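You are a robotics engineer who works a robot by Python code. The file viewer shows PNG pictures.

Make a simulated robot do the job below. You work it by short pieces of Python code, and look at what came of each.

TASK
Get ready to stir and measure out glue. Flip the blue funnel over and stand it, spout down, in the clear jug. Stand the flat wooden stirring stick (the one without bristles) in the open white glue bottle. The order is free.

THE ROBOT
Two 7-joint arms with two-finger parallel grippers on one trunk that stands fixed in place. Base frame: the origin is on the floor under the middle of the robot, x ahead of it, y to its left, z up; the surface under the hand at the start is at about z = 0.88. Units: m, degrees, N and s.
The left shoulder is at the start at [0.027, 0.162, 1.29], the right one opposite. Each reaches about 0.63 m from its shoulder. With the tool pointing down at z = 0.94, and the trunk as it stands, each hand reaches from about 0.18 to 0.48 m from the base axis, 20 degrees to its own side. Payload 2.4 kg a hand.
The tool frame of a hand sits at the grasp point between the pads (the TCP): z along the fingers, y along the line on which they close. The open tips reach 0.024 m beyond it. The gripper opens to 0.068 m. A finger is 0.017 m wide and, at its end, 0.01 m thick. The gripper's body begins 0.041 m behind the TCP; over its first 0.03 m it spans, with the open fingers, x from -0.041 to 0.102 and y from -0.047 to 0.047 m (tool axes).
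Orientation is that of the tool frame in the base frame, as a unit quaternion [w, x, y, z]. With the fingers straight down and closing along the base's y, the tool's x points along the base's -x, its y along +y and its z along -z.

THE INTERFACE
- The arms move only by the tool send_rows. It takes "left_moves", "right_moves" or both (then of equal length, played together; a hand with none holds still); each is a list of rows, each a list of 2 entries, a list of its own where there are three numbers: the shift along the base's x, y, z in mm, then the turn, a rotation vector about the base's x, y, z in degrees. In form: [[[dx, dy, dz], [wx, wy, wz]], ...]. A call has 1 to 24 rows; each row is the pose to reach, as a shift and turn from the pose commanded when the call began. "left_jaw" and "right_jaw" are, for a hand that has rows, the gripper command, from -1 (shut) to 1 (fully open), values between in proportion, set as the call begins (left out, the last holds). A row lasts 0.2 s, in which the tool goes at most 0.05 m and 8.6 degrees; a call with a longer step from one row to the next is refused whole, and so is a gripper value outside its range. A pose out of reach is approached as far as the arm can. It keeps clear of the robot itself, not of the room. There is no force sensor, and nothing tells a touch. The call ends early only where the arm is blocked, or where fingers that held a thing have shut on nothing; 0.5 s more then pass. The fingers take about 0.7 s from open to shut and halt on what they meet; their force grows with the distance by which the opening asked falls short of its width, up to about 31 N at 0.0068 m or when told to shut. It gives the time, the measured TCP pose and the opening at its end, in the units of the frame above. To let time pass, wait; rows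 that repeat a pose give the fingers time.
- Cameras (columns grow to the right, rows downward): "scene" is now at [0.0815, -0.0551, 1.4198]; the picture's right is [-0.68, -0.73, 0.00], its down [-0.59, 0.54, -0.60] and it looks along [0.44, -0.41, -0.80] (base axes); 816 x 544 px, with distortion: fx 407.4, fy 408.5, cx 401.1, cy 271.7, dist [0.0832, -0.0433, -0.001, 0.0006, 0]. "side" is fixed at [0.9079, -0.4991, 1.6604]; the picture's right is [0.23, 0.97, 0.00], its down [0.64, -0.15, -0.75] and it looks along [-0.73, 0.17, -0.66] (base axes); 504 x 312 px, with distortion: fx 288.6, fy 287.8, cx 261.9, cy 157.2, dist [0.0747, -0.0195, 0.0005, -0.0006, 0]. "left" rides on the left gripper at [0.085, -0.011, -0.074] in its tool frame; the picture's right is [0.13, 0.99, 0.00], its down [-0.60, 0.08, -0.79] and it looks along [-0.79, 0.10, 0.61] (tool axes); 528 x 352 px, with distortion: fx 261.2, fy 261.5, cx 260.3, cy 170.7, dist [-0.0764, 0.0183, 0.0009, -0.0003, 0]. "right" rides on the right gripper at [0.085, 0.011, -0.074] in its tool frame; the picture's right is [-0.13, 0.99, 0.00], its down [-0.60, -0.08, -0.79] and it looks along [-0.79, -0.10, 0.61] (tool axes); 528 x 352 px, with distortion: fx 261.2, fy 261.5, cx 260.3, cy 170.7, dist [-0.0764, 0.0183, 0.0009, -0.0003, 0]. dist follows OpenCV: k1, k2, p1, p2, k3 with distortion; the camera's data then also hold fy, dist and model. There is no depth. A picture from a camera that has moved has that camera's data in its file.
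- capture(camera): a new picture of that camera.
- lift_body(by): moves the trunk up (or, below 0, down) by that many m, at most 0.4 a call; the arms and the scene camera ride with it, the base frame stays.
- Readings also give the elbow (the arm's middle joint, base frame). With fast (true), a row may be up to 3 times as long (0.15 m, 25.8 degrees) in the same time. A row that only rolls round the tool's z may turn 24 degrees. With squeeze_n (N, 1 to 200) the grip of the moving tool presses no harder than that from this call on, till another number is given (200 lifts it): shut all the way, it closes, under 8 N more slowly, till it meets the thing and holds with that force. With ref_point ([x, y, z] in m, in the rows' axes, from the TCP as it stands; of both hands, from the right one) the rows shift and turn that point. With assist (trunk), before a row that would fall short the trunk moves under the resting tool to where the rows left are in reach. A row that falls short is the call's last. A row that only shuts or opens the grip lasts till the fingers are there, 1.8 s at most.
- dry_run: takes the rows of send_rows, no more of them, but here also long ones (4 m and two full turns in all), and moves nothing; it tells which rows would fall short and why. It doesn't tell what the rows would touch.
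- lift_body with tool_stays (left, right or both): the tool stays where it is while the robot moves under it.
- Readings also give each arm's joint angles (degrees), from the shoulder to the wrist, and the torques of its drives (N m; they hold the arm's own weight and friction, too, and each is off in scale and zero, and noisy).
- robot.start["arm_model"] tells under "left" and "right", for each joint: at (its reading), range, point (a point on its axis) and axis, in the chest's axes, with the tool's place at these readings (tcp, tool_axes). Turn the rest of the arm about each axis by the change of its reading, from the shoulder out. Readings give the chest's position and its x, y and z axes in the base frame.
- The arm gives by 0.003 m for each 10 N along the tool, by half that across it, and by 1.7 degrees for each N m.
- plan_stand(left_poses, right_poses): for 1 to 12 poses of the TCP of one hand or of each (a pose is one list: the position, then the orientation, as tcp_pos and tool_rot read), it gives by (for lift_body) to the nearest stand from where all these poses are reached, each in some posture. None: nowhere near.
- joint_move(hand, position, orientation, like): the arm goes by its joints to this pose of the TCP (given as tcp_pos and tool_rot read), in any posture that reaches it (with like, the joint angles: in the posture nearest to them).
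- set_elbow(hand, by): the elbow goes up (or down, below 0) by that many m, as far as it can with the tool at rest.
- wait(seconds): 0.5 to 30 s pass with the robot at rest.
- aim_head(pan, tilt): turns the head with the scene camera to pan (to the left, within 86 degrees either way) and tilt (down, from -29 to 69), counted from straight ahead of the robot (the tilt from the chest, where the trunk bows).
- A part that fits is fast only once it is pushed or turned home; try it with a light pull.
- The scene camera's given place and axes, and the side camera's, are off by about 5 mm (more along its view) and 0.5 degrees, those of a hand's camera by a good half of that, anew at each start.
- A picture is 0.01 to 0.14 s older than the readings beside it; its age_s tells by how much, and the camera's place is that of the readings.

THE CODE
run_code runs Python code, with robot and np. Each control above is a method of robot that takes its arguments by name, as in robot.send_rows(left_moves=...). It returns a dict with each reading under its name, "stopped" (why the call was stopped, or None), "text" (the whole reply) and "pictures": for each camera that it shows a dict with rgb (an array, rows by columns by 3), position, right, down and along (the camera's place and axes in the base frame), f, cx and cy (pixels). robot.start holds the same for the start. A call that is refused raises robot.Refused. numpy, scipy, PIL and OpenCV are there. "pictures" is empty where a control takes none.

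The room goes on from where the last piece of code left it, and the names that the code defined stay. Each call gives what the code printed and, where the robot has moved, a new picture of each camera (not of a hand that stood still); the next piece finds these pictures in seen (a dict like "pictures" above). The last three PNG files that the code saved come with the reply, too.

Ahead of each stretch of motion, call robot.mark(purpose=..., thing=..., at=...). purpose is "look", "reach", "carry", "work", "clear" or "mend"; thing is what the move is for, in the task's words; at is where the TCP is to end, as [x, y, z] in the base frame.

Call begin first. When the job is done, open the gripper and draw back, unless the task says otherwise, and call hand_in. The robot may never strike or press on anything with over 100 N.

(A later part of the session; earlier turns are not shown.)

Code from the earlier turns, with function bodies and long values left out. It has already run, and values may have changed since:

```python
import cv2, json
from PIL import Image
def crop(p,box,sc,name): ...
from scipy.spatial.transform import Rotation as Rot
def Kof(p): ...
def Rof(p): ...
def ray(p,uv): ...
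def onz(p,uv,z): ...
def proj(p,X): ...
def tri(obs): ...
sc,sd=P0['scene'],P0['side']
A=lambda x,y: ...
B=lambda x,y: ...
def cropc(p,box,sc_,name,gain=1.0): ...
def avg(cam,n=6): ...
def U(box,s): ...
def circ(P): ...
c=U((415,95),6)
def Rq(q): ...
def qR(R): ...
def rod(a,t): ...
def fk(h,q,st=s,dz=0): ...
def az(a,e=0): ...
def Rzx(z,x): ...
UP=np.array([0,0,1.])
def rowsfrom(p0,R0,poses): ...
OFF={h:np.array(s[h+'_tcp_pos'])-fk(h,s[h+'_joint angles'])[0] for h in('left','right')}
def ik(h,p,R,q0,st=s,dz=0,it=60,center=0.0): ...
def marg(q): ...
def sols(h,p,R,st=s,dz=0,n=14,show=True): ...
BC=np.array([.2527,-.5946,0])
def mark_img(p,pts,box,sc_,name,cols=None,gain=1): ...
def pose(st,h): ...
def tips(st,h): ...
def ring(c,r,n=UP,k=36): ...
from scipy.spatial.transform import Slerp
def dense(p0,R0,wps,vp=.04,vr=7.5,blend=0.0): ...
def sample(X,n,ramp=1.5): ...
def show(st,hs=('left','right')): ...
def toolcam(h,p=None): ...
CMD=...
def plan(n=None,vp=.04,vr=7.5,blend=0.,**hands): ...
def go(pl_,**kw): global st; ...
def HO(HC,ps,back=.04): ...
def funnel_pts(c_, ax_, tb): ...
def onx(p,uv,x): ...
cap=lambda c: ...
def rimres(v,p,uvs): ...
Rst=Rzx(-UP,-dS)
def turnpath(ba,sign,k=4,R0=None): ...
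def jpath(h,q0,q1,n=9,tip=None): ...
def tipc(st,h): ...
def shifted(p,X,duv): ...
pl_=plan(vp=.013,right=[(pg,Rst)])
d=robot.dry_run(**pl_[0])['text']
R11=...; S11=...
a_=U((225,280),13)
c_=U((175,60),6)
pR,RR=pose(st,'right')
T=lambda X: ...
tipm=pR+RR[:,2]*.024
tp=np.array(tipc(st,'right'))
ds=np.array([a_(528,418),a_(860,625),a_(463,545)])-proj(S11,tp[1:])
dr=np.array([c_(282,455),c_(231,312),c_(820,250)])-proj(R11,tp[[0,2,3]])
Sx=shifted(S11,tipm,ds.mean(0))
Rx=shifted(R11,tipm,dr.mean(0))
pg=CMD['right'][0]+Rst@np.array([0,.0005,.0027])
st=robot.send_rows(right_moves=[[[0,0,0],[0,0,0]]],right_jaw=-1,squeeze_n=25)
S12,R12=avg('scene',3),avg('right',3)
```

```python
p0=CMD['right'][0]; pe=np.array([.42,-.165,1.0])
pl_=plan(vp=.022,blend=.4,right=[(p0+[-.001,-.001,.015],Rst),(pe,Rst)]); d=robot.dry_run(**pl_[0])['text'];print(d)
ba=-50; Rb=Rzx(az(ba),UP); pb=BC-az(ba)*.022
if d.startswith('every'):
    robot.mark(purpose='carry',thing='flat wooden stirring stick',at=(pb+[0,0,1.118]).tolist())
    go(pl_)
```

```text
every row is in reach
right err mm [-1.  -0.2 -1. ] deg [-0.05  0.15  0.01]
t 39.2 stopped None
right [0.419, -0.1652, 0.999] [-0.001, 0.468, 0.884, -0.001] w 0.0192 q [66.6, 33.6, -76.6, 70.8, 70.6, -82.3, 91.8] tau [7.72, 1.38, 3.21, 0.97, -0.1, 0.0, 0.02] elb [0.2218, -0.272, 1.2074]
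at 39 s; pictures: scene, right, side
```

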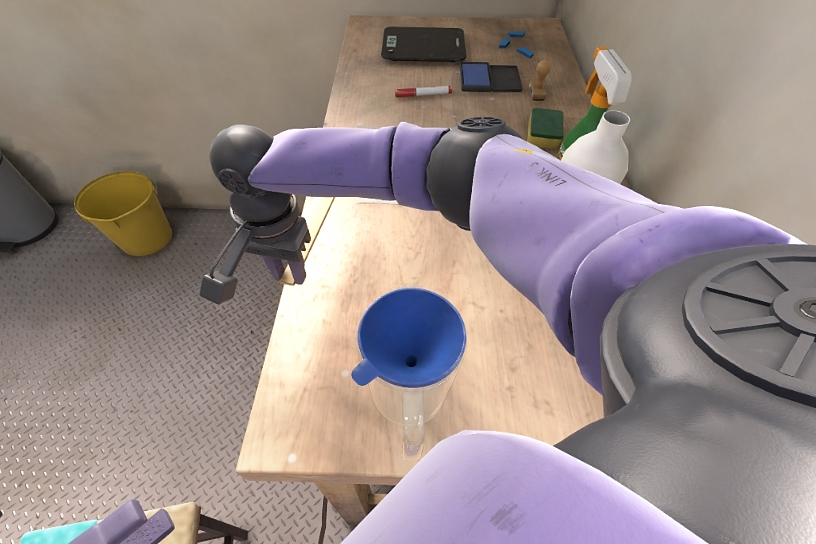

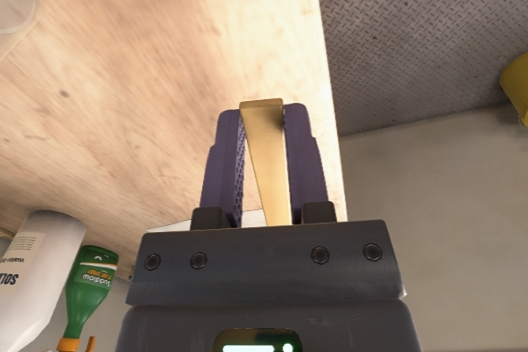

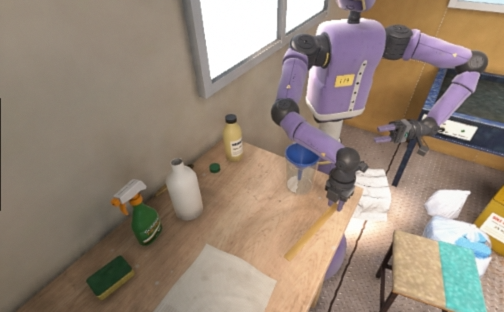

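```python
P13=dict(seen); st13=st
pR,RR=pose(st,'right'); print(proj(P13['side'],pR+RR@[-.227,0,.023]))
pb=BC-az(ba)*.023; ph=pb+[0,0,1.36]
qB,e=ik('right',ph,Rb,[68,124,-63,106,18,-36,-95],st);print(qB,e)
jpath('right',np.array(st['right_joint angles']),qB,21,np.array([-.227,0,.023]))
```

```text
[[285.2961 259.4888]]
[ 69.337  126.1364 -64.7542 108.3973  17.8588 -35.4994 -93.9831] 1.1568670216733478e-06
[ 0.419 -0.167  0.998] z [ 0. -0. -1.] elb [ 0.22 -0.27  1.21] wr [ 0.41 -0.16  1.17] cam [ 0.36 -0.08  1.07] [ 0.547 -0.355  0.976]
[ 0.428 -0.199  1.005] z [ 0.07 -0.04 -1.  ] elb [ 0.21 -0.29  1.21] wr [ 0.41 -0.19  1.17] cam [ 0.36 -0.12  1.07] [ 0.579 -0.37   0.999]
[ 0.435 -0.231  1.013] z [ 0.15 -0.08 -0.99] elb [ 0.2  -0.3   1.22] wr [ 0.41 -0.21  1.18] cam [ 0.35 -0.16  1.07] [ 0.606 -0.381  1.026]
[ 0.44  -0.263  1.023] z [ 0.21 -0.12 -0.97] elb [ 0.19 -0.32  1.22] wr [ 0.4  -0.24  1.19] cam [ 0.34 -0.2   1.07] [ 0.627 -0.389  1.056]
[ 0.442 -0.295  1.035] z [ 0.28 -0.17 -0.95] elb [ 0.18 -0.33  1.23] wr [ 0.39 -0.26  1.2 ] cam [ 0.34 -0.24  1.07] [ 0.642 -0.393  1.087]
[ 0.443 -0.327  1.049] z [ 0.34 -0.22 -0.92] elb [ 0.17 -0.35  1.23] wr [ 0.38 -0.29  1.2 ] cam [ 0.33 -0.28  1.08] [ 0.65  -0.393  1.116]
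[ 0.441 -0.357  1.064] z [ 0.39 -0.27 -0.88] elb [ 0.15 -0.36  1.24] wr [ 0.37 -0.31  1.21] cam [ 0.32 -0.33  1.09] [ 0.652 -0.39   1.143]
[ 0.436 -0.387  1.081] z [ 0.44 -0.33 -0.84] elb [ 0.14 -0.37  1.25] wr [ 0.36 -0.33  1.22] cam [ 0.31 -0.37  1.1 ] [ 0.649 -0.385  1.165]
[ 0.43  -0.415  1.1  ] z [ 0.48 -0.38 -0.79] elb [ 0.12 -0.38  1.26] wr [ 0.34 -0.35  1.23] cam [ 0.31 -0.41  1.11] [ 0.639 -0.378  1.181]
[ 0.421 -0.441  1.119] z [ 0.52 -0.44 -0.73] elb [ 0.11 -0.38  1.26] wr [ 0.33 -0.37  1.24] cam [ 0.3  -0.44  1.13] [ 0.626 -0.371  1.191]
[ 0.411 -0.466  1.14 ] z [ 0.55 -0.49 -0.67] elb [ 0.09 -0.39  1.27] wr [ 0.31 -0.38  1.25] cam [ 0.29 -0.48  1.16] [ 0.608 -0.365  1.194]
[ 0.398 -0.489  1.161] z [ 0.58 -0.54 -0.61] elb [ 0.07 -0.39  1.28] wr [ 0.3  -0.4   1.27] cam [ 0.28 -0.51  1.19] [ 0.586 -0.363  1.191]
[ 0.384 -0.509  1.183] z [ 0.6  -0.59 -0.54] elb [ 0.06 -0.4   1.29] wr [ 0.28 -0.41  1.28] cam [ 0.27 -0.53  1.22] [ 0.561 -0.365  1.182]
[ 0.368 -0.527  1.206] z [ 0.62 -0.63 -0.47] elb [ 0.04 -0.4   1.3 ] wr [ 0.26 -0.42  1.29] cam [ 0.26 -0.55  1.25] [ 0.533 -0.373  1.169]
[ 0.352 -0.542  1.229] z [ 0.63 -0.66 -0.4 ] elb [ 0.02 -0.4   1.3 ] wr [ 0.24 -0.43  1.3 ] cam [ 0.25 -0.57  1.29] [ 0.502 -0.388  1.153]
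[ 0.334 -0.555  1.252] z [ 0.64 -0.69 -0.33] elb [ 0.   -0.4   1.31] wr [ 0.22 -0.44  1.31] cam [ 0.23 -0.57  1.32] [ 0.468 -0.41   1.137]
[ 0.315 -0.564  1.275] z [ 0.64 -0.72 -0.26] elb [-0.01 -0.39  1.32] wr [ 0.2  -0.44  1.32] cam [ 0.22 -0.57  1.36] [ 0.431 -0.438  1.124]
[ 0.296 -0.571  1.297] z [ 0.64 -0.74 -0.19] elb [-0.03 -0.39  1.33] wr [ 0.18 -0.44  1.33] cam [ 0.21 -0.57  1.39] [ 0.39  -0.473  1.114]
[ 0.277 -0.576  1.319] z [ 0.64 -0.75 -0.13] elb [-0.05 -0.38  1.33] wr [ 0.16 -0.45  1.34] cam [ 0.2  -0.56  1.42] [ 0.347 -0.512  1.112]
[ 0.257 -0.578  1.34 ] z [ 0.64 -0.76 -0.06] elb [-0.07 -0.38  1.34] wr [ 0.14 -0.45  1.35] cam [ 0.2  -0.54  1.44] [ 0.301 -0.553  1.117]
[ 0.238 -0.577  1.36 ] z [ 0.64 -0.77  0.  ] elb [-0.08 -0.37  1.35] wr [ 0.13 -0.45  1.36] cam [ 0.19 -0.52  1.46] [ 0.253 -0.595  1.133]
at 39 s; pictures: none, as the robot has not moved
```

```python
ph=pb+[0,0,1.368]
st=robot.joint_move(hand='right',position=ph.tolist(),orientation=qR(Rb),like=qB.tolist()); show(st,['right']); CMD['right']=(ph,Rb); print(ph)
```

```text
Traceback (most recent call last):
  File "code41", line 2, in <module>
    st=robot.joint_move(hand='right',position=ph.tolist(),orientation=qR(Rb),like=qB.tolist()); show(st,['right']); CMD['right']=(ph,Rb); print(ph)
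Refused: it found no way there; nothing moved
at 39 s; pictures: scene, side
```

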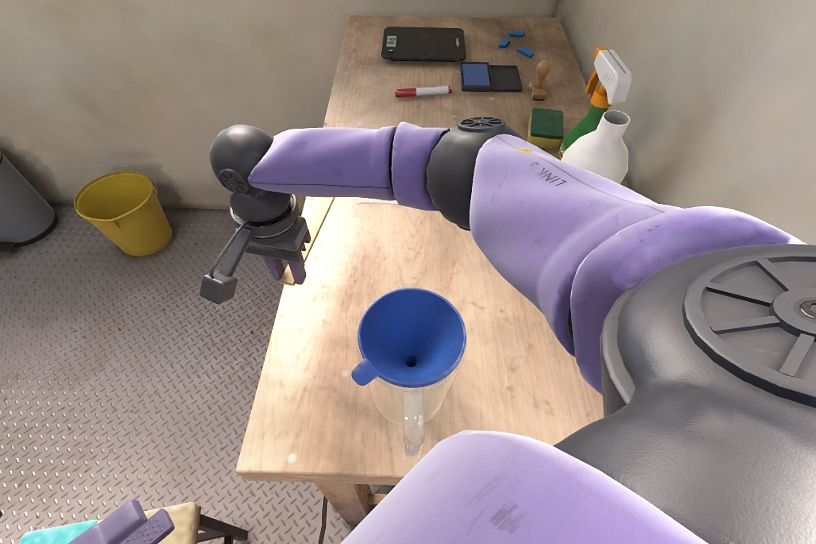

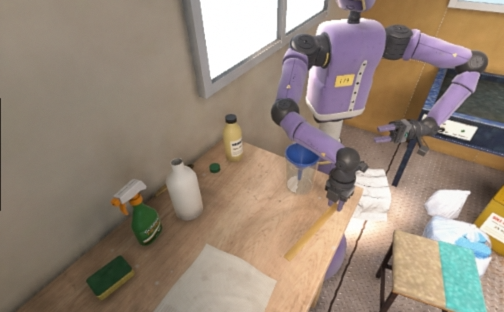

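```python
q0=np.array(st['right_joint angles'])
def jwps(ba,like,k=10,z=1.368):
    Rb=Rzx(az(ba),UP); pb=BC-az(ba)*.023; ph=pb+[0,0,z]
    qB,e=ik('right',ph,Rb,like,st); W=[]
    for t in np.linspace(0,1,k+1)[1:-1]:
        p,R,_,_=fk('right',q0+(qB-q0)*t,st); W.append((p+OFF['right'],Rot.from_matrix(R).as_matrix()))
    return W+[(ph,Rb)],pb,Rb,qB
def rowsU(p0,R0,poses):
    rows=rowsfrom(p0,R0,poses); prev=np.zeros(3)
    for r in rows:
        v=np.array(r[1]); n=np.linalg.norm(v)
        if n>1e-6:
            w=v*(n-360)/n
            if np.linalg.norm(w-prev)<np.linalg.norm(v-prev): v=w
        r[1]=v.tolist(); prev=v
    return rows
for ba in (-40,-50,-55,-60,-65,-70,-80):
    W,pb,Rb,qB=jwps(ba,[66,120,-60,106,18,-45,-95])
    Rs=[Rst]+[w[1] for w in W]; tot=sum(np.degrees(Rot.from_matrix(b@a.T).magnitude()) for a,b in zip(Rs,Rs[1:]))
    print(ba,qB.round(0),round(tot),robot.dry_run(right_moves=rowsU(*CMD['right'],W+[(pb+[0,0,1.25],Rb),(pb+[0,0,1.115],Rb),(pb-az(ba)*.07+[0,0,1.15],Rb)]))['text'])
```

```text
-40 [ 67. 129. -65. 102.  23. -17. -97.] 222 every row is in reach
-50 [ 68. 126. -62. 108.  20. -35. -95.] 214 every row is in reach
-55 [ 67. 124. -61. 109.  19. -44. -95.] 210 every row is in reach
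-60 [ 66. 122. -58. 110.  19. -53. -95.] 206 every row is in reach
-65 [ 64. 118. -56. 110.  18. -61. -95.] 202 every row is in reach
-70 [ 63. 115. -53. 110.  17. -69. -96.] 198 every row is in reach
-80 [ 59. 106. -47. 106.  13. -84. -99.] 191 every row is in reach
at 39 s; pictures: scene, side
```

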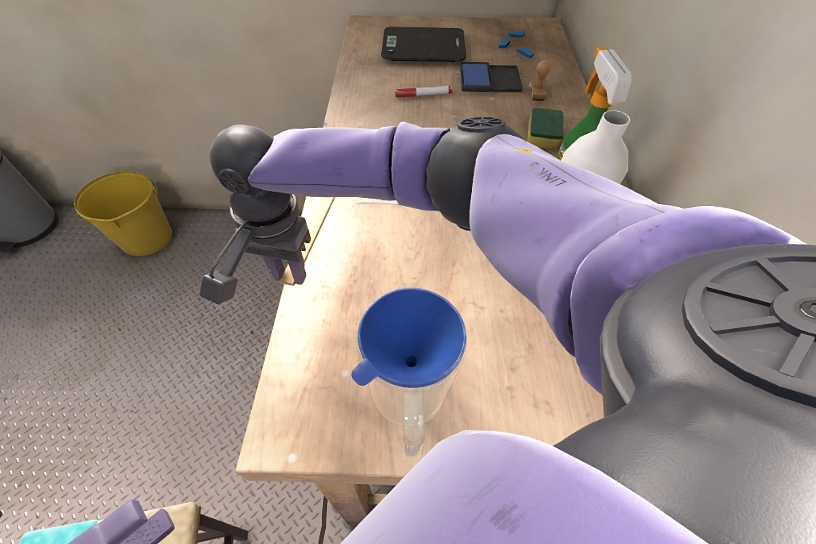

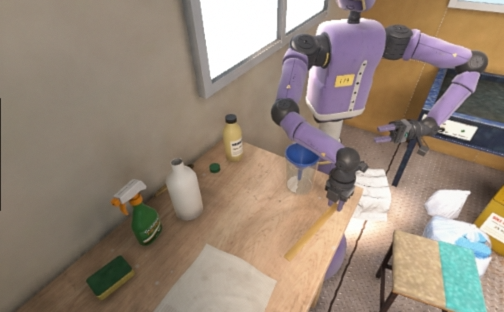

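```python
ba=-60
W,pb,Rb,qB=jwps(ba,[66,120,-60,106,18,-45,-95],k=20)
G,th=turnpath(ba,1,20)
W2=[(p,Slerp([0,1],Rot.from_matrix([g,R]))(.6).as_matrix()) for (p,R),g in zip(W,G)]
pl_=plan(n=24,vp=.05,vr=8,right=W2)
PS=pl_[1]['right']; rows=rowsU(*CMD['right'],PS); pl_=({'right_moves':rows},pl_[1])
Rs=[Rst]+[w[1] for w in PS]; steps=[np.degrees(Rot.from_matrix(b@a.T).magnitude()) for a,b in zip(Rs,Rs[1:])]; print(np.round(steps,1))
tp=np.array([p+R@[-.227,0,.023] for p,R in PS]); print(tp.round(3).tolist())
d=robot.dry_run(**pl_[0])['text'];print(d)
d2=robot.dry_run(right_moves=rowsU(*CMD['right'],PS[1::2]+[(pb+[0,0,1.25],Rb),(pb+[0,0,1.115],Rb),(pb-az(ba)*.07+[0,0,1.15],Rb)]))['text'];print(d2)
near=np.linalg.norm(tp[:,:2]-BC[:2],axis=1)<.08
if d.startswith('every') and d2.startswith('every') and max(steps)<8.6 and tp[near,2].min()>1.12:
    robot.mark(purpose='carry',thing='flat wooden stirring stick',at=(pb+[0,0,1.118]).tolist())
    go(pl_)
```

```text
[3.2 7.8 8.3 8.3 8.3 8.3 8.3 8.3 8.3 8.3 8.3 8.3 8.3 8.3 8.3 8.3 8.3 8.3 8.3 8.3 8.3 8.3 7.8 3.1]
[[0.56, -0.36, 0.983], [0.588, -0.376, 0.998], [0.612, -0.387, 1.016], [0.631, -0.395, 1.033], [0.644, -0.4, 1.049], [0.652, -0.402, 1.063], [0.655, -0.403, 1.075], [0.653, -0.404, 1.084], [0.647, -0.403, 1.091], [0.637, -0.404, 1.095], [0.624, -0.405, 1.097], [0.606, -0.409, 1.097], [0.585, -0.414, 1.095], [0.562, -0.422, 1.093], [0.535, -0.432, 1.09], [0.507, -0.445, 1.088], [0.476, -0.461, 1.087], [0.443, -0.479, 1.088], [0.409, -0.499, 1.091], [0.373, -0.52, 1.096], [0.337, -0.543, 1.106], [0.301, -0.565, 1.118], [0.266, -0.586, 1.134], [0.253, -0.595, 1.141]]
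every row is in reach
every row is in reach
at 39 s; pictures: scene, side
```

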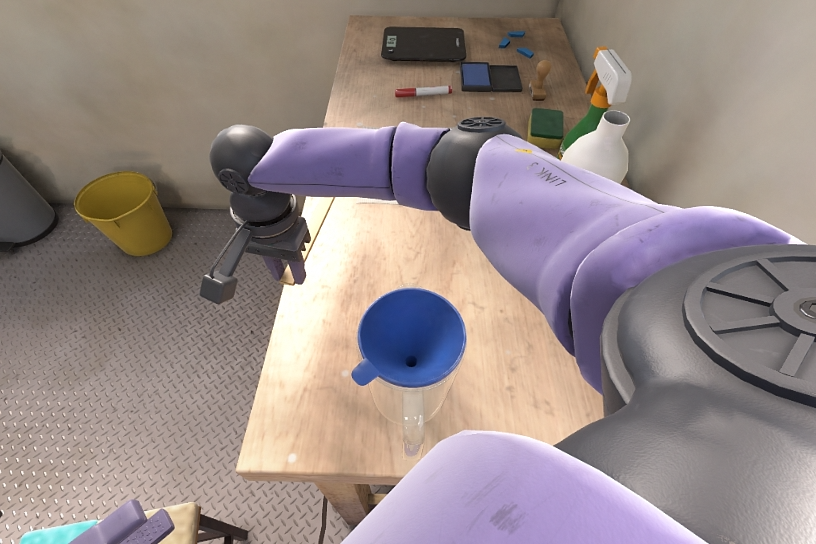

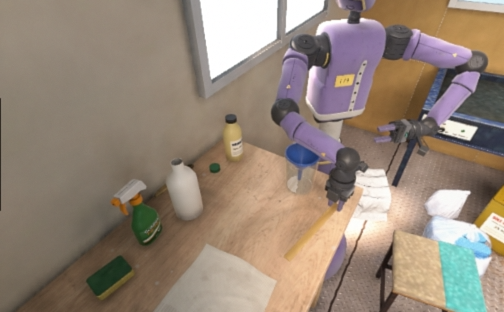

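```python
t=np.arange(1,25)/24; bump=.045*np.sin(np.pi*t**2.2)**1.2; bump[-1]=0; bump[-2]*=.55
PS2=[(p+[0,0,b_],R) for (p,R),b_ in zip(PS,bump)]
pl_=({'right_moves':rowsU(*CMD['right'],PS2)},{'right':PS2})
tp=np.array([p+R@[-.227,0,.023] for p,R in PS2]); print(tp[:,2].round(3)); print(np.linalg.norm(np.diff([p for p,R in PS2],axis=0),axis=1).max())
d=robot.dry_run(**pl_[0])['text'];print(d)
d2=robot.dry_run(right_moves=rowsU(*CMD['right'],PS2[1::2]+[(pb+[0,0,1.25],Rb),(pb+[0,0,1.115],Rb),(pb-az(ba)*.07+[0,0,1.15],Rb)]))['text'];print(d2)
near=np.linalg.norm(tp[:,:2]-BC[:2],axis=1)<.08
if d.startswith('every') and d2.startswith('every') and tp[near,2].min()>1.125:
    robot.mark(purpose='carry',thing='flat wooden stirring stick',at=(pb+[0,0,1.118]).tolist())
    go(pl_)
```

```text
[0.983 0.998 1.016 1.034 1.052 1.068 1.082 1.094 1.104 1.112 1.118 1.123 1.126 1.128 1.13  1.131 1.132 1.132 1.133 1.134 1.136 1.139 1.139 1.141]
0.03473161699051421
every row is in reach
every row is in reach
right err mm [0.7 0.9 0.2] deg [ 0.07 -0.04 -0.16]
t 44.9 stopped None
right [0.2419, -0.5738, 1.3682] [0.354, 0.612, -0.355, 0.612] w 0.0192 q [110.8, 113.1, -82.2, 110.4, 17.5, -61.0, -120.2] tau [0.93, -3.2, 4.02, 0.17, -0.69, 0.36, -0.01] elb [-0.0412, -0.3911, 1.2705]
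at 45 s; pictures: scene, right, side
```

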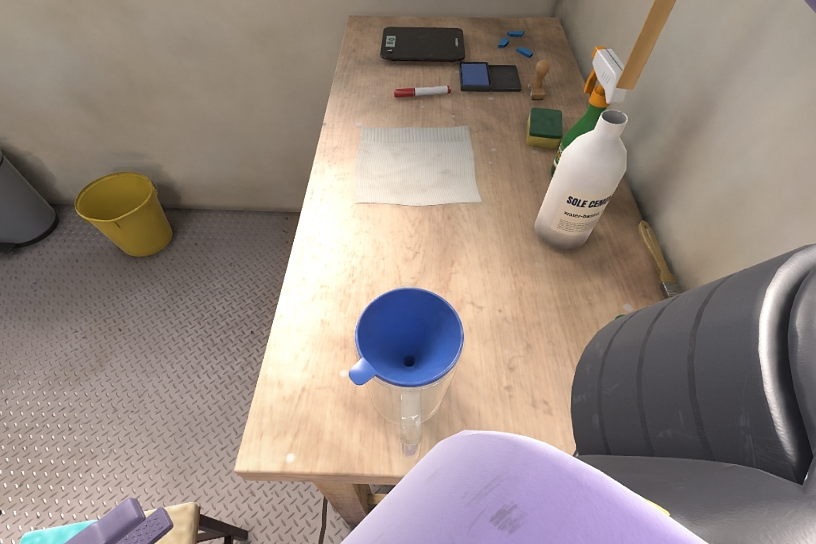

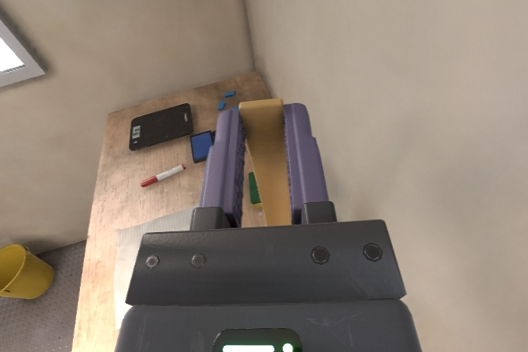

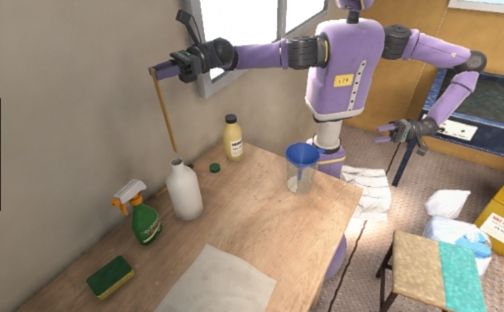

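```python
st14=st; S14,D14=avg('scene',4),avg('side',10)
pR,RR=pose(st,'right')
pts=[pR+RR@[x,y,.023] for x in (-.227,.011) for y in(-.0096,.0096)]+[BC+[0,0,1.104]]
mark_img(S14,pts,(585,50,665,140),12,'a.png'); mark_img(D14,pts,(155,130,200,180),22,'b.png'); mark_img(D14,pts,(135,55,205,175),9,'c.png')
```

```text
at 45 s; pictures: a.png, b.png, c.png
```

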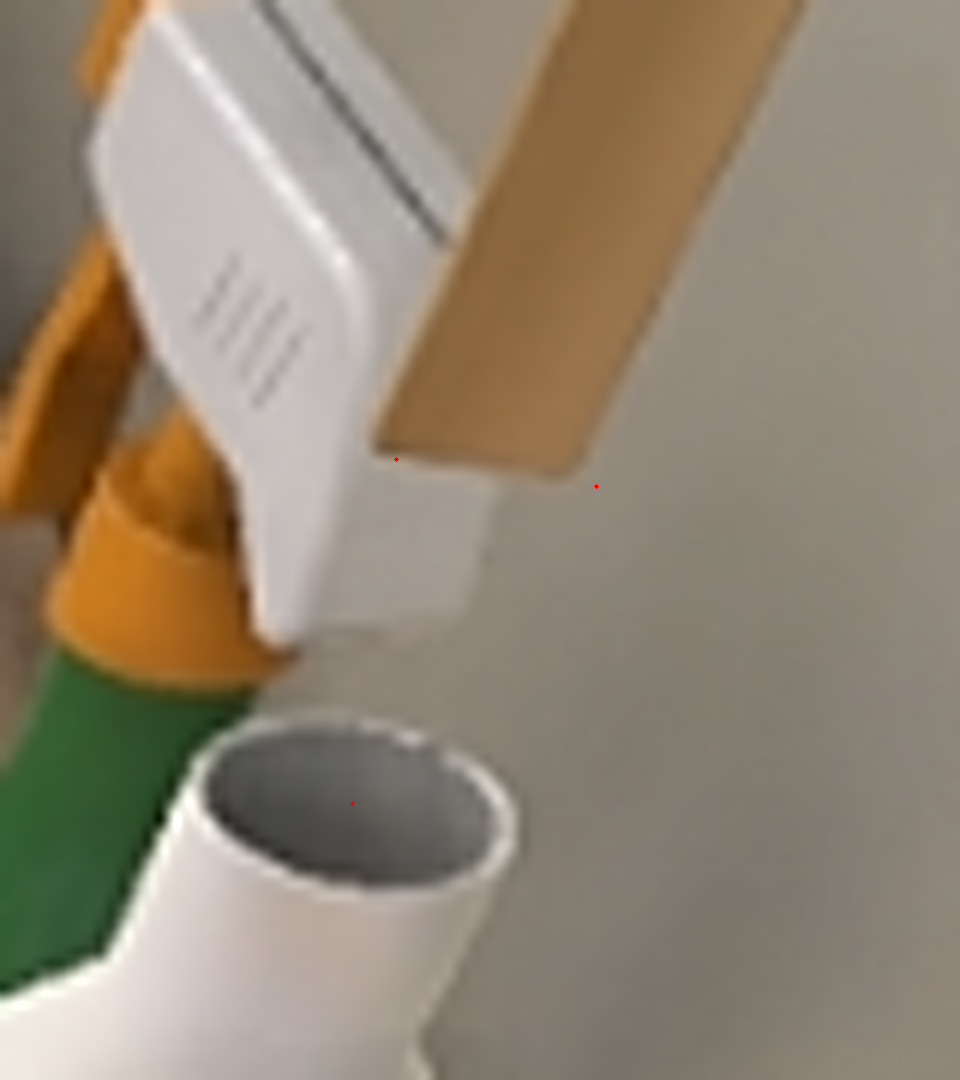

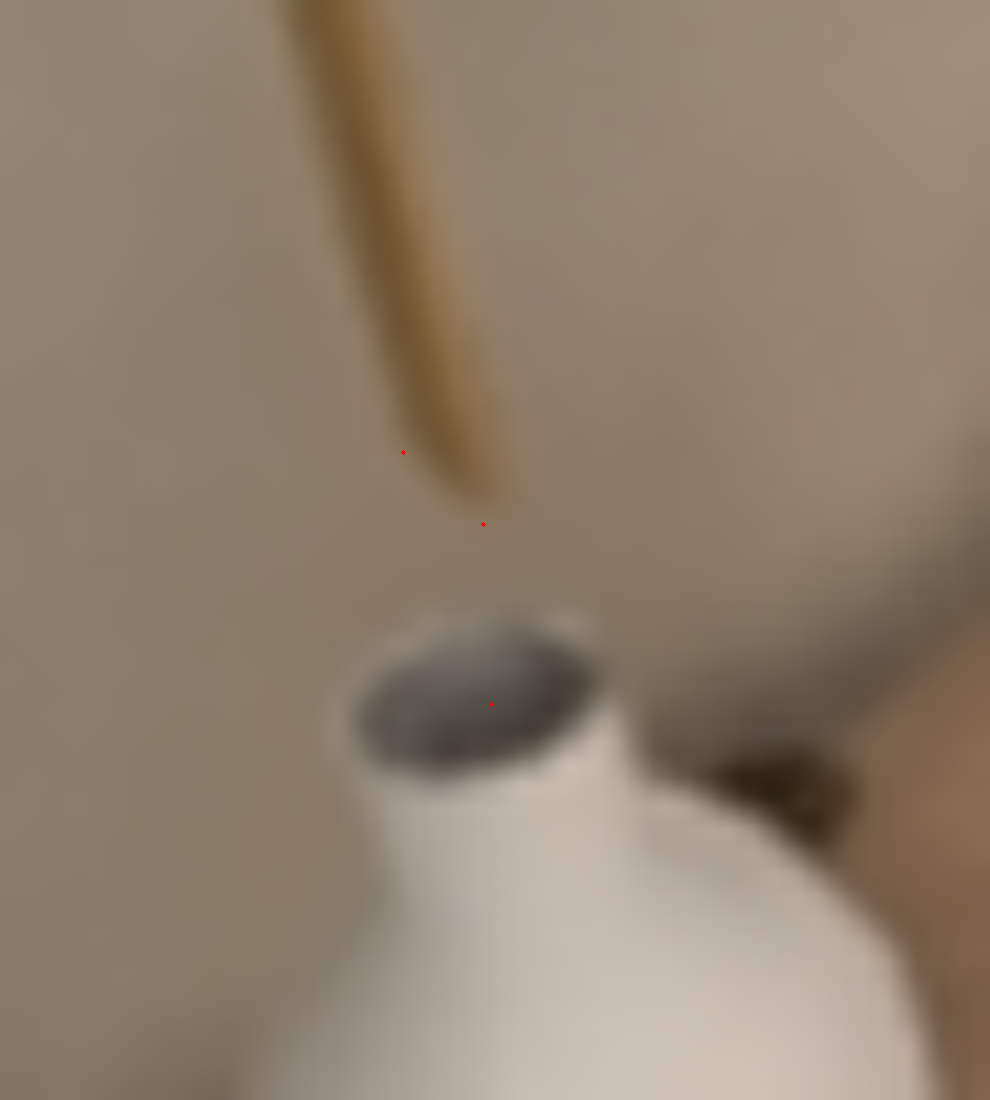

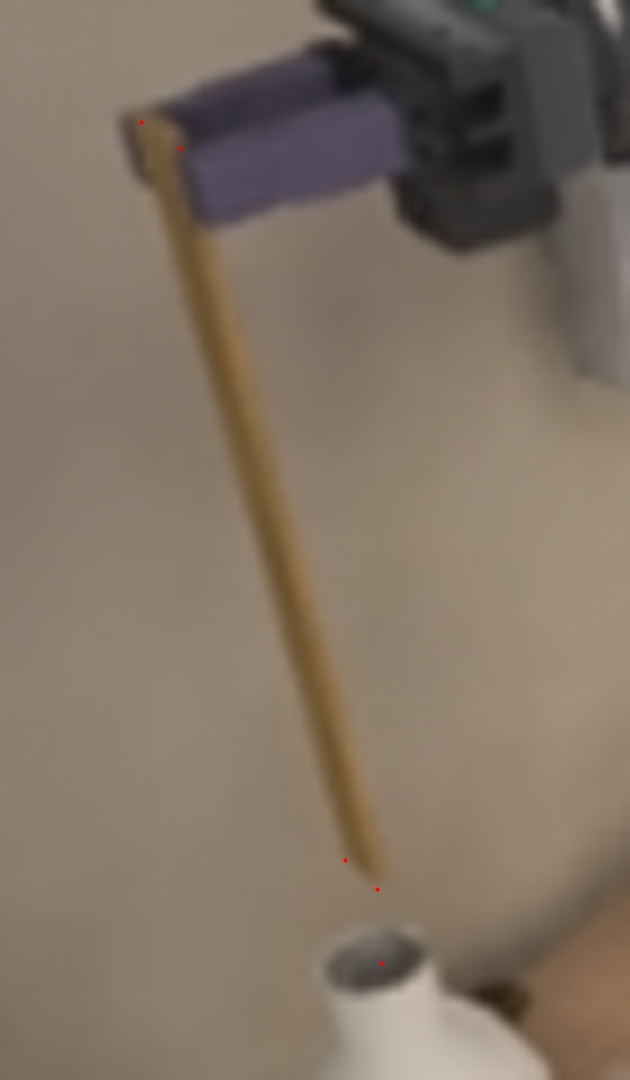

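```python
a_=U((585,50),12); b_=U((155,130),22)
Xt,e=tri([(S14,a_(474,460)),(D14,b_(463,478))]);print(Xt,e)
Xm,e=tri([(S14,a_(352,803)),(D14,b_(477,699))]);print(Xm,e)
print(Xm-Xt, RR.T@(Xm-Xt), 'tip in tool',RR.T@(Xt-pR))
# plane of stick: upper part
def onplane(p,uv,P,n):
    o,d=ray(p,uv); return o+d*((P-o)@n)/(d@n)
print([RR.T@(onplane(S14,uv,Xt,RR[:,2])-pR) for uv in [a_(566,0),a_(808,0),(656,0),(677,0),a_(372,450),a_(572,482)]])
# bottle base
for z in (.885,.89): print(circ([onz(sc,c(*q),z) for q in [(740,850),(780,890),(840,918),(900,927),(960,920),(1010,898)]]))
```

```text
[ 0.2549 -0.5905  1.1432] [0.0002, 0.0002]
[ 0.2525 -0.5958  1.1041] [0.0008, 0.0008]
[-0.0024 -0.0053 -0.0391] [-0.0391  0.0047  0.0034] tip in tool [-0.225  -0.0027  0.0211]
[array([-0.1815, -0.0131,  0.0211]), array([-0.1791,  0.0072,  0.0211]), array([-0.1316, -0.0108,  0.0211]), array([-0.1297,  0.0086,  0.0211]), array([-0.2255, -0.0125,  0.0211]), array([-0.226 ,  0.0069,  0.0211])]
(array([ 0.2552, -0.597 ,  0.0447]), np.float64(0.0005779170039231715))
(array([ 0.2536, -0.5919,  0.0443]), np.float64(0.0005725138908311347))
at 45 s; pictures: none, as the robot has not moved
```

```python
p0=CMD['right'][0]; off=Rb@np.array([0,.0043,.003])
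p1=p0+off+[0,0,-.05]; pend=p0+Rb@np.array([0,.003,.0022])+[0,0,-.249]
pl_=plan(vp=.014,blend=.4,right=[(p0+off+[0,0,-.018],Rb),(p1,Rb)])
d=robot.dry_run(right_moves=rowsU(*CMD['right'],[(p1,Rb),(pend,Rb)]))['text'];print(d)
if d.startswith('every'):
    robot.mark(purpose='carry',thing='flat wooden stirring stick',at=pend.tolist())
    go(pl_)
    mark_img(avg('scene',2),[],(575,60,665,160),10,'a.png'); mark_img(avg('side',6),[],(155,130,200,180),18,'b.png')
```

```text
every row is in reach
right err mm [ 1.1  0.5 -1.2] deg [ 0.1  -0.15 -0.27]
t 46.2 stopped None
right [0.2401, -0.5789, 1.3168] [0.354, 0.611, -0.356, 0.612] w 0.0192 q [111.2, 117.6, -93.5, 112.2, 7.8, -56.2, -109.2] tau [0.64, -3.6, 4.55, 0.13, -0.63, 0.17, -0.05] elb [-0.0551, -0.3839, 1.2595]
at 46 s; pictures: scene, right, side, a.png, b.png
```

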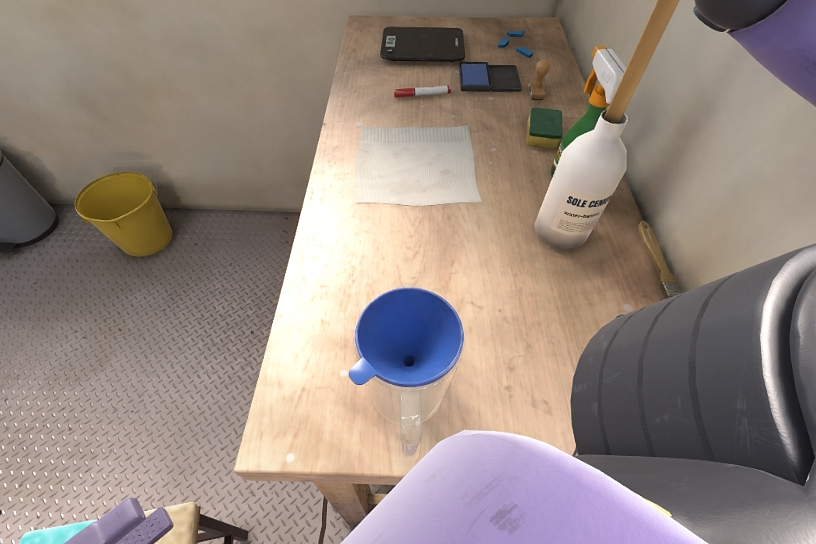

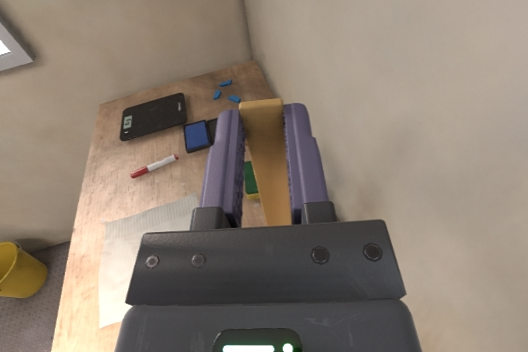

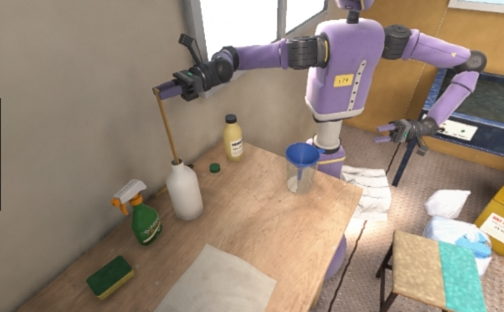

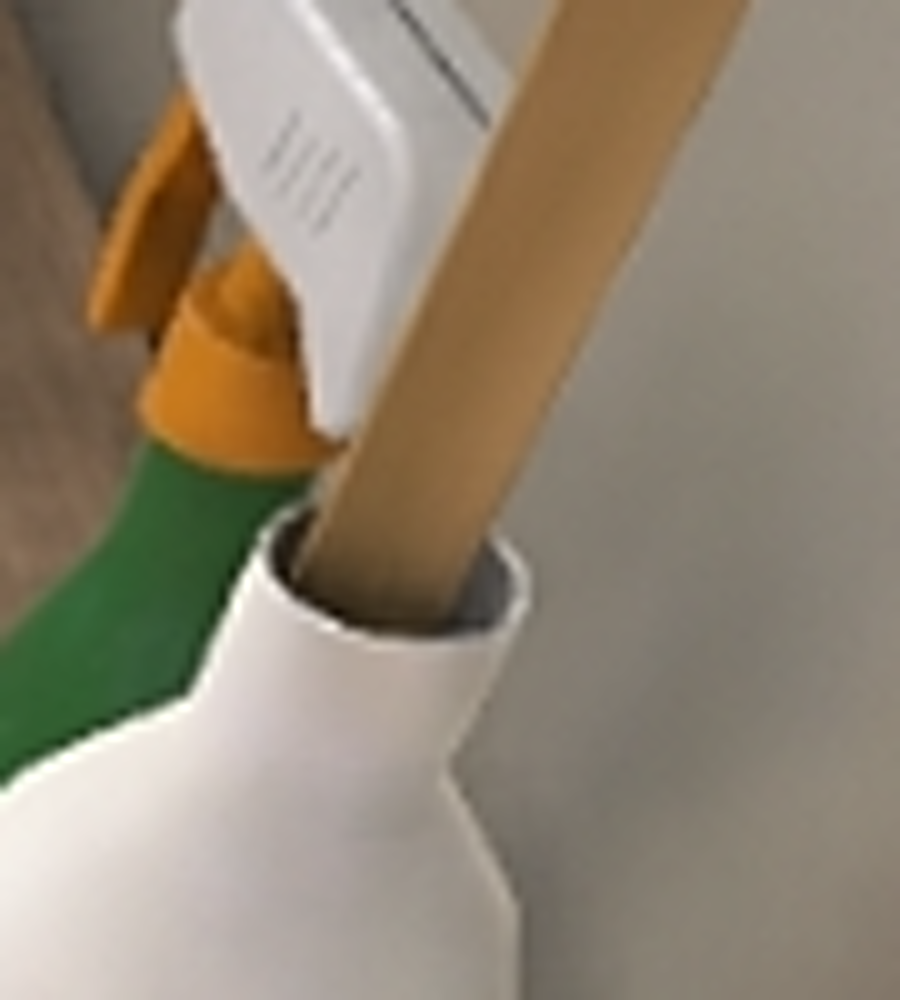

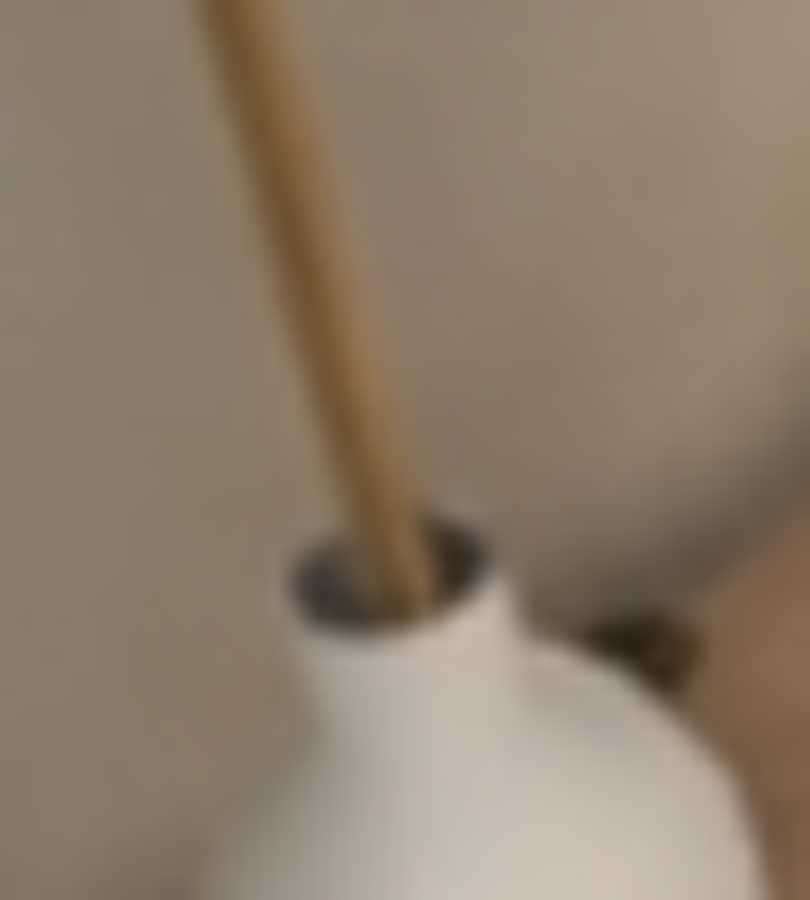

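```python
pl_=plan(vp=.018,right=[(pend,Rb)]); d=robot.dry_run(**pl_[0])['text'];print(d)
if d.startswith('every'):
    go(pl_)
    S15,D15,R15=avg('scene',2),avg('side',6),avg('right',2)
    mark_img(S15,[],(520,60,700,260),5,'a.png'); mark_img(D15,[],(150,125,230,225),10,'b.png'); mark_img(R15,[],(175,60,355,235),6,'c.png')
```

```text
every row is in reach
right err mm [0.3 0.4 1.3] deg [ 0.17 -0.19  0.02]
t 49.3 stopped None
right [0.24, -0.5777, 1.1203] [0.352, 0.612, -0.355, 0.613] w 0.0192 q [115.9, 111.2, -145.9, 97.9, -34.7, -60.9, -53.6] tau [0.67, -4.0, 3.91, 0.3, -0.54, -0.53, -0.07] elb [-0.0302, -0.3931, 1.2397]
at 49 s; pictures: scene, right, side, a.png, b.png, c.png
```

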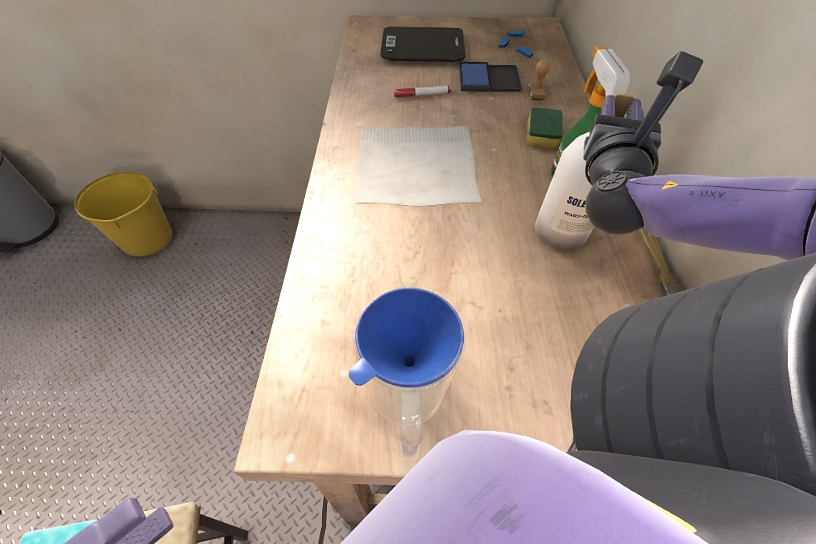

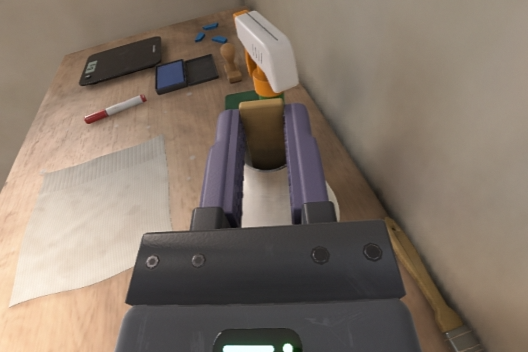

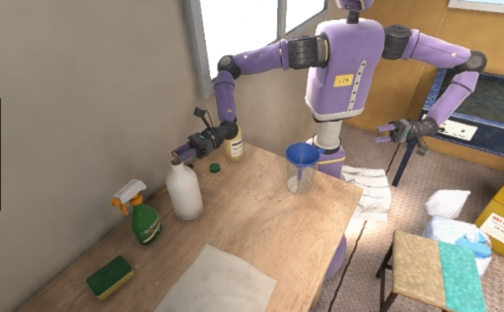

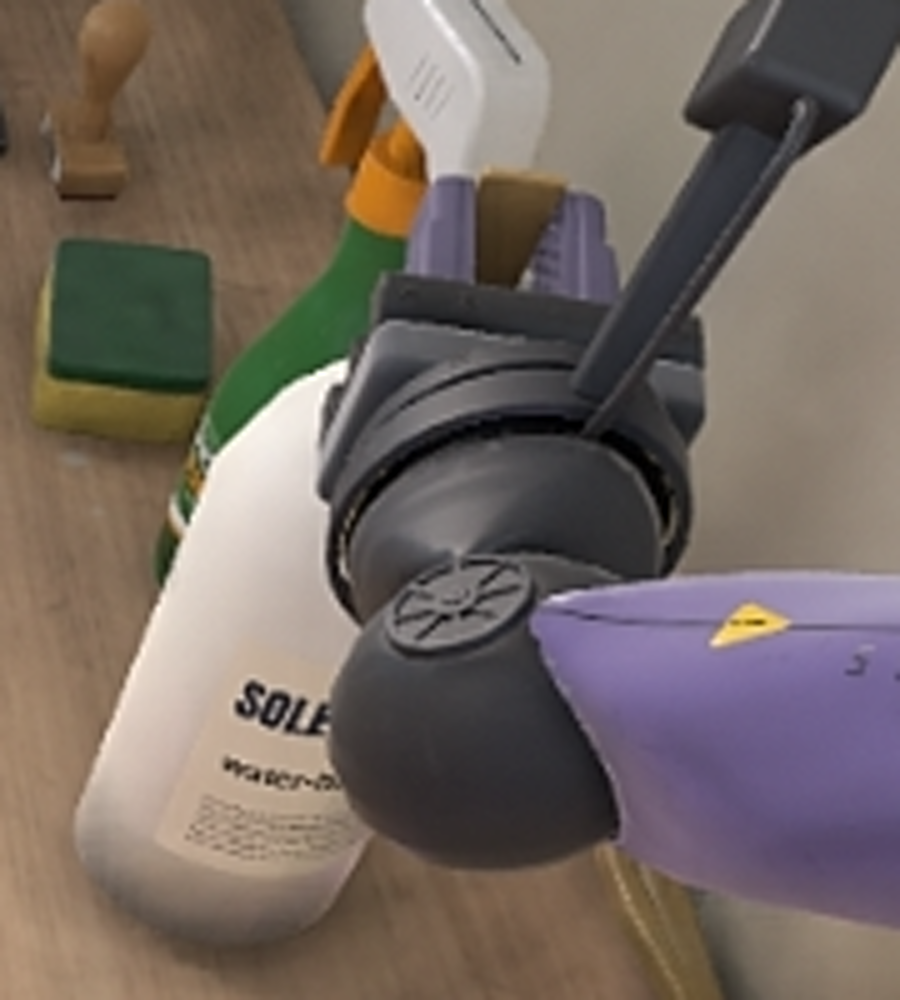

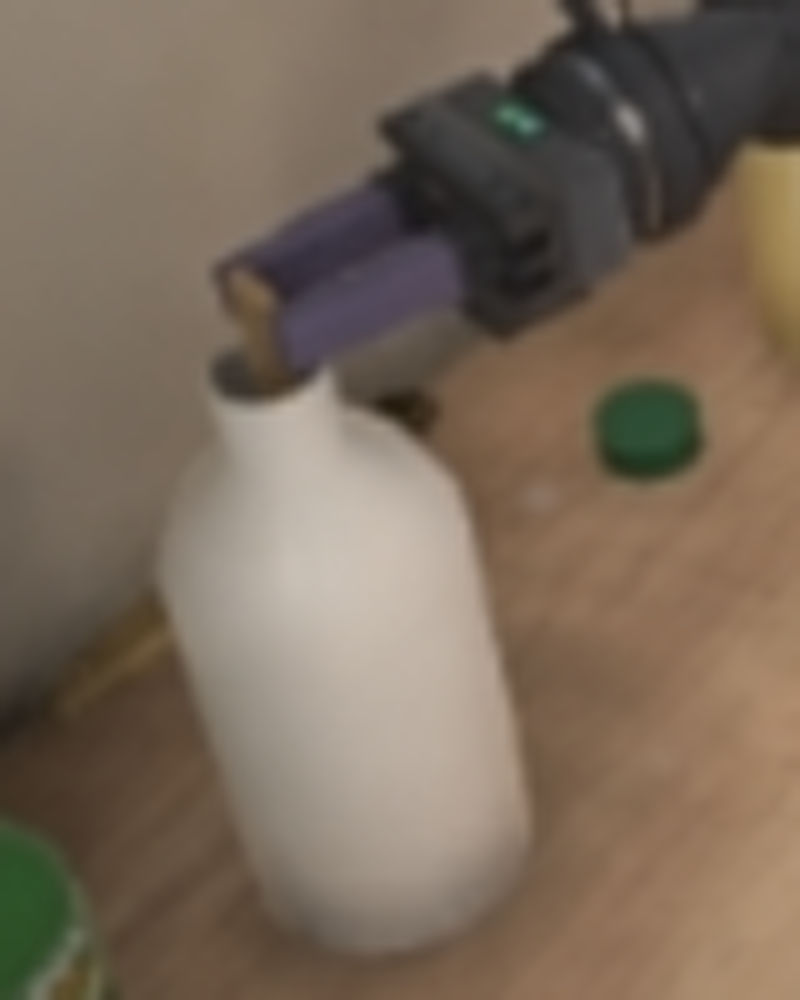

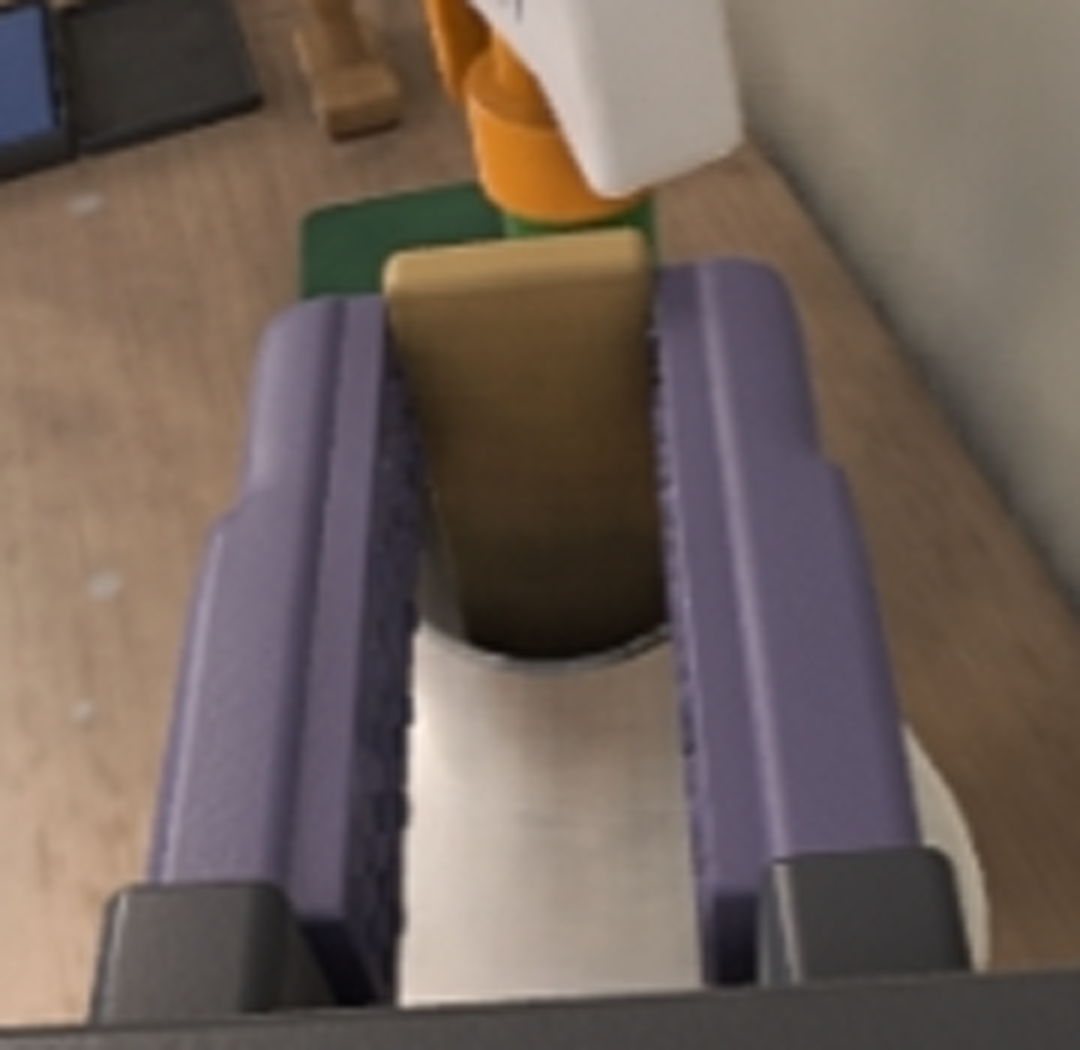

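```python
p1=CMD['right'][0]+[0,0,-.005]; p2=p1-az(ba)*.03+[0,0,.015]; p3=p1-az(ba)*.06+[.02,0,.14]
d=robot.dry_run(right_moves=rowsU(*CMD['right'],[(p1,Rb),(p2,Rb),(p3,Rb)]))['text'];print(d)
if d.startswith('every'):
    robot.mark(purpose='carry',thing='flat wooden stirring stick',at=p1.tolist())
    go(plan(n=2,right=[(p1,Rb)]))
    robot.mark(purpose='clear',thing='flat wooden stirring stick',at=p3.tolist())
    st=robot.send_rows(right_moves=[[[0,0,0],[0,0,0]]],right_jaw=1); print(st['right_grip_width'])
    if st['right_grip_width']>.04: go(plan(vp=.03,blend=.4,right=[(p2,Rb),(p3,Rb)]))
```

```text
every row is in reach
right err mm [-1.   0.9 -0.7] deg [ 0.1  -0.15 -0.27]
t 50.0 stopped None
right [0.2387, -0.5772, 1.1133] [0.354, 0.611, -0.356, 0.612] w 0.0192 q [111.6, 108.0, -145.9, 97.0, -33.8, -63.3, -49.2] tau [0.79, -2.71, 3.73, 0.08, -0.5, -0.49, -0.05] elb [-0.0212, -0.3949, 1.2477]
0.0674
right err mm [-0.2  0.5  2.5] deg [0.33 0.09 0.16]
t 53.1 stopped None
right [0.2295, -0.5256, 1.2565] [0.351, 0.614, -0.354, 0.611] w 0.0674 q [95.9, 122.6, -100.8, 128.0, -8.0, -65.7, -85.2] tau [0.24, -0.52, 3.87, -0.05, -0.81, -0.09, 0.01] elb [-0.0772, -0.3779, 1.2778]
at 53 s; pictures: scene, right, side
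```

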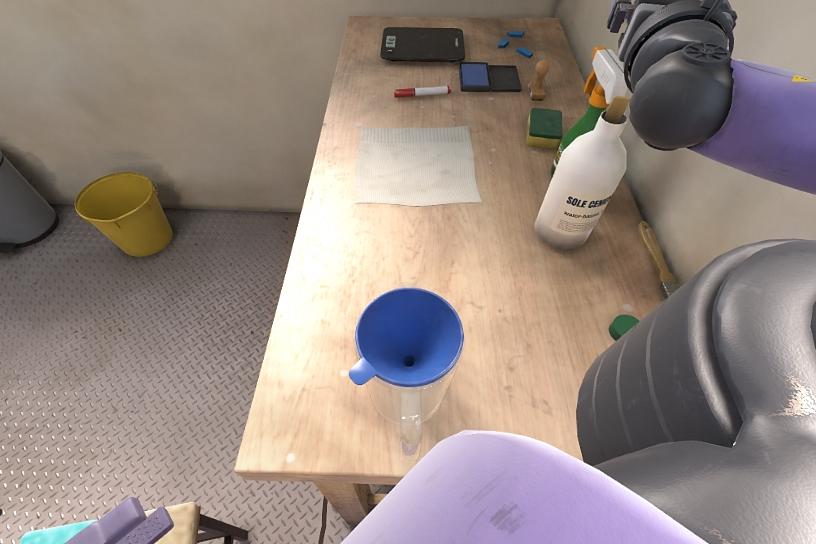

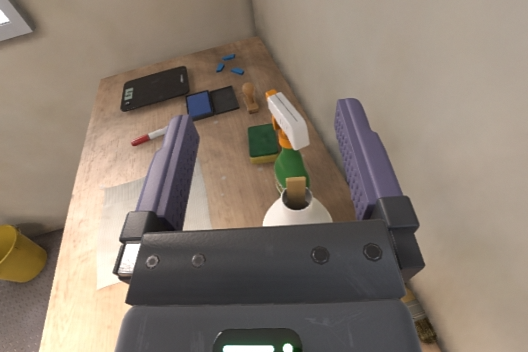

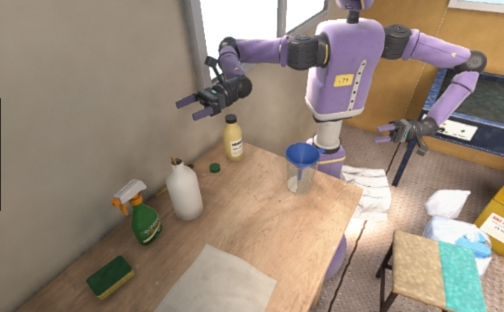

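```python
Se,De=avg('scene',2),avg('side',4)
Image.fromarray(cv2.resize(np.hstack([sc['rgb'][10:480,230:690],Se['rgb'][10:480,230:690]]),None,fx=1.6,fy=1.6,interpolation=cv2.INTER_CUBIC)).save('a.png')
Image.fromarray(cv2.resize(np.hstack([sd['rgb'][100:312,80:370],De['rgb'][100:312,80:370]]),None,fx=2.7,fy=2.7,interpolation=cv2.INTER_CUBIC)).save('b.png')
print(st['left_grip_width'],st['right_grip_width'])
```

```text
0.0346 0.0674
at 53 s; pictures: a.png, b.png
```

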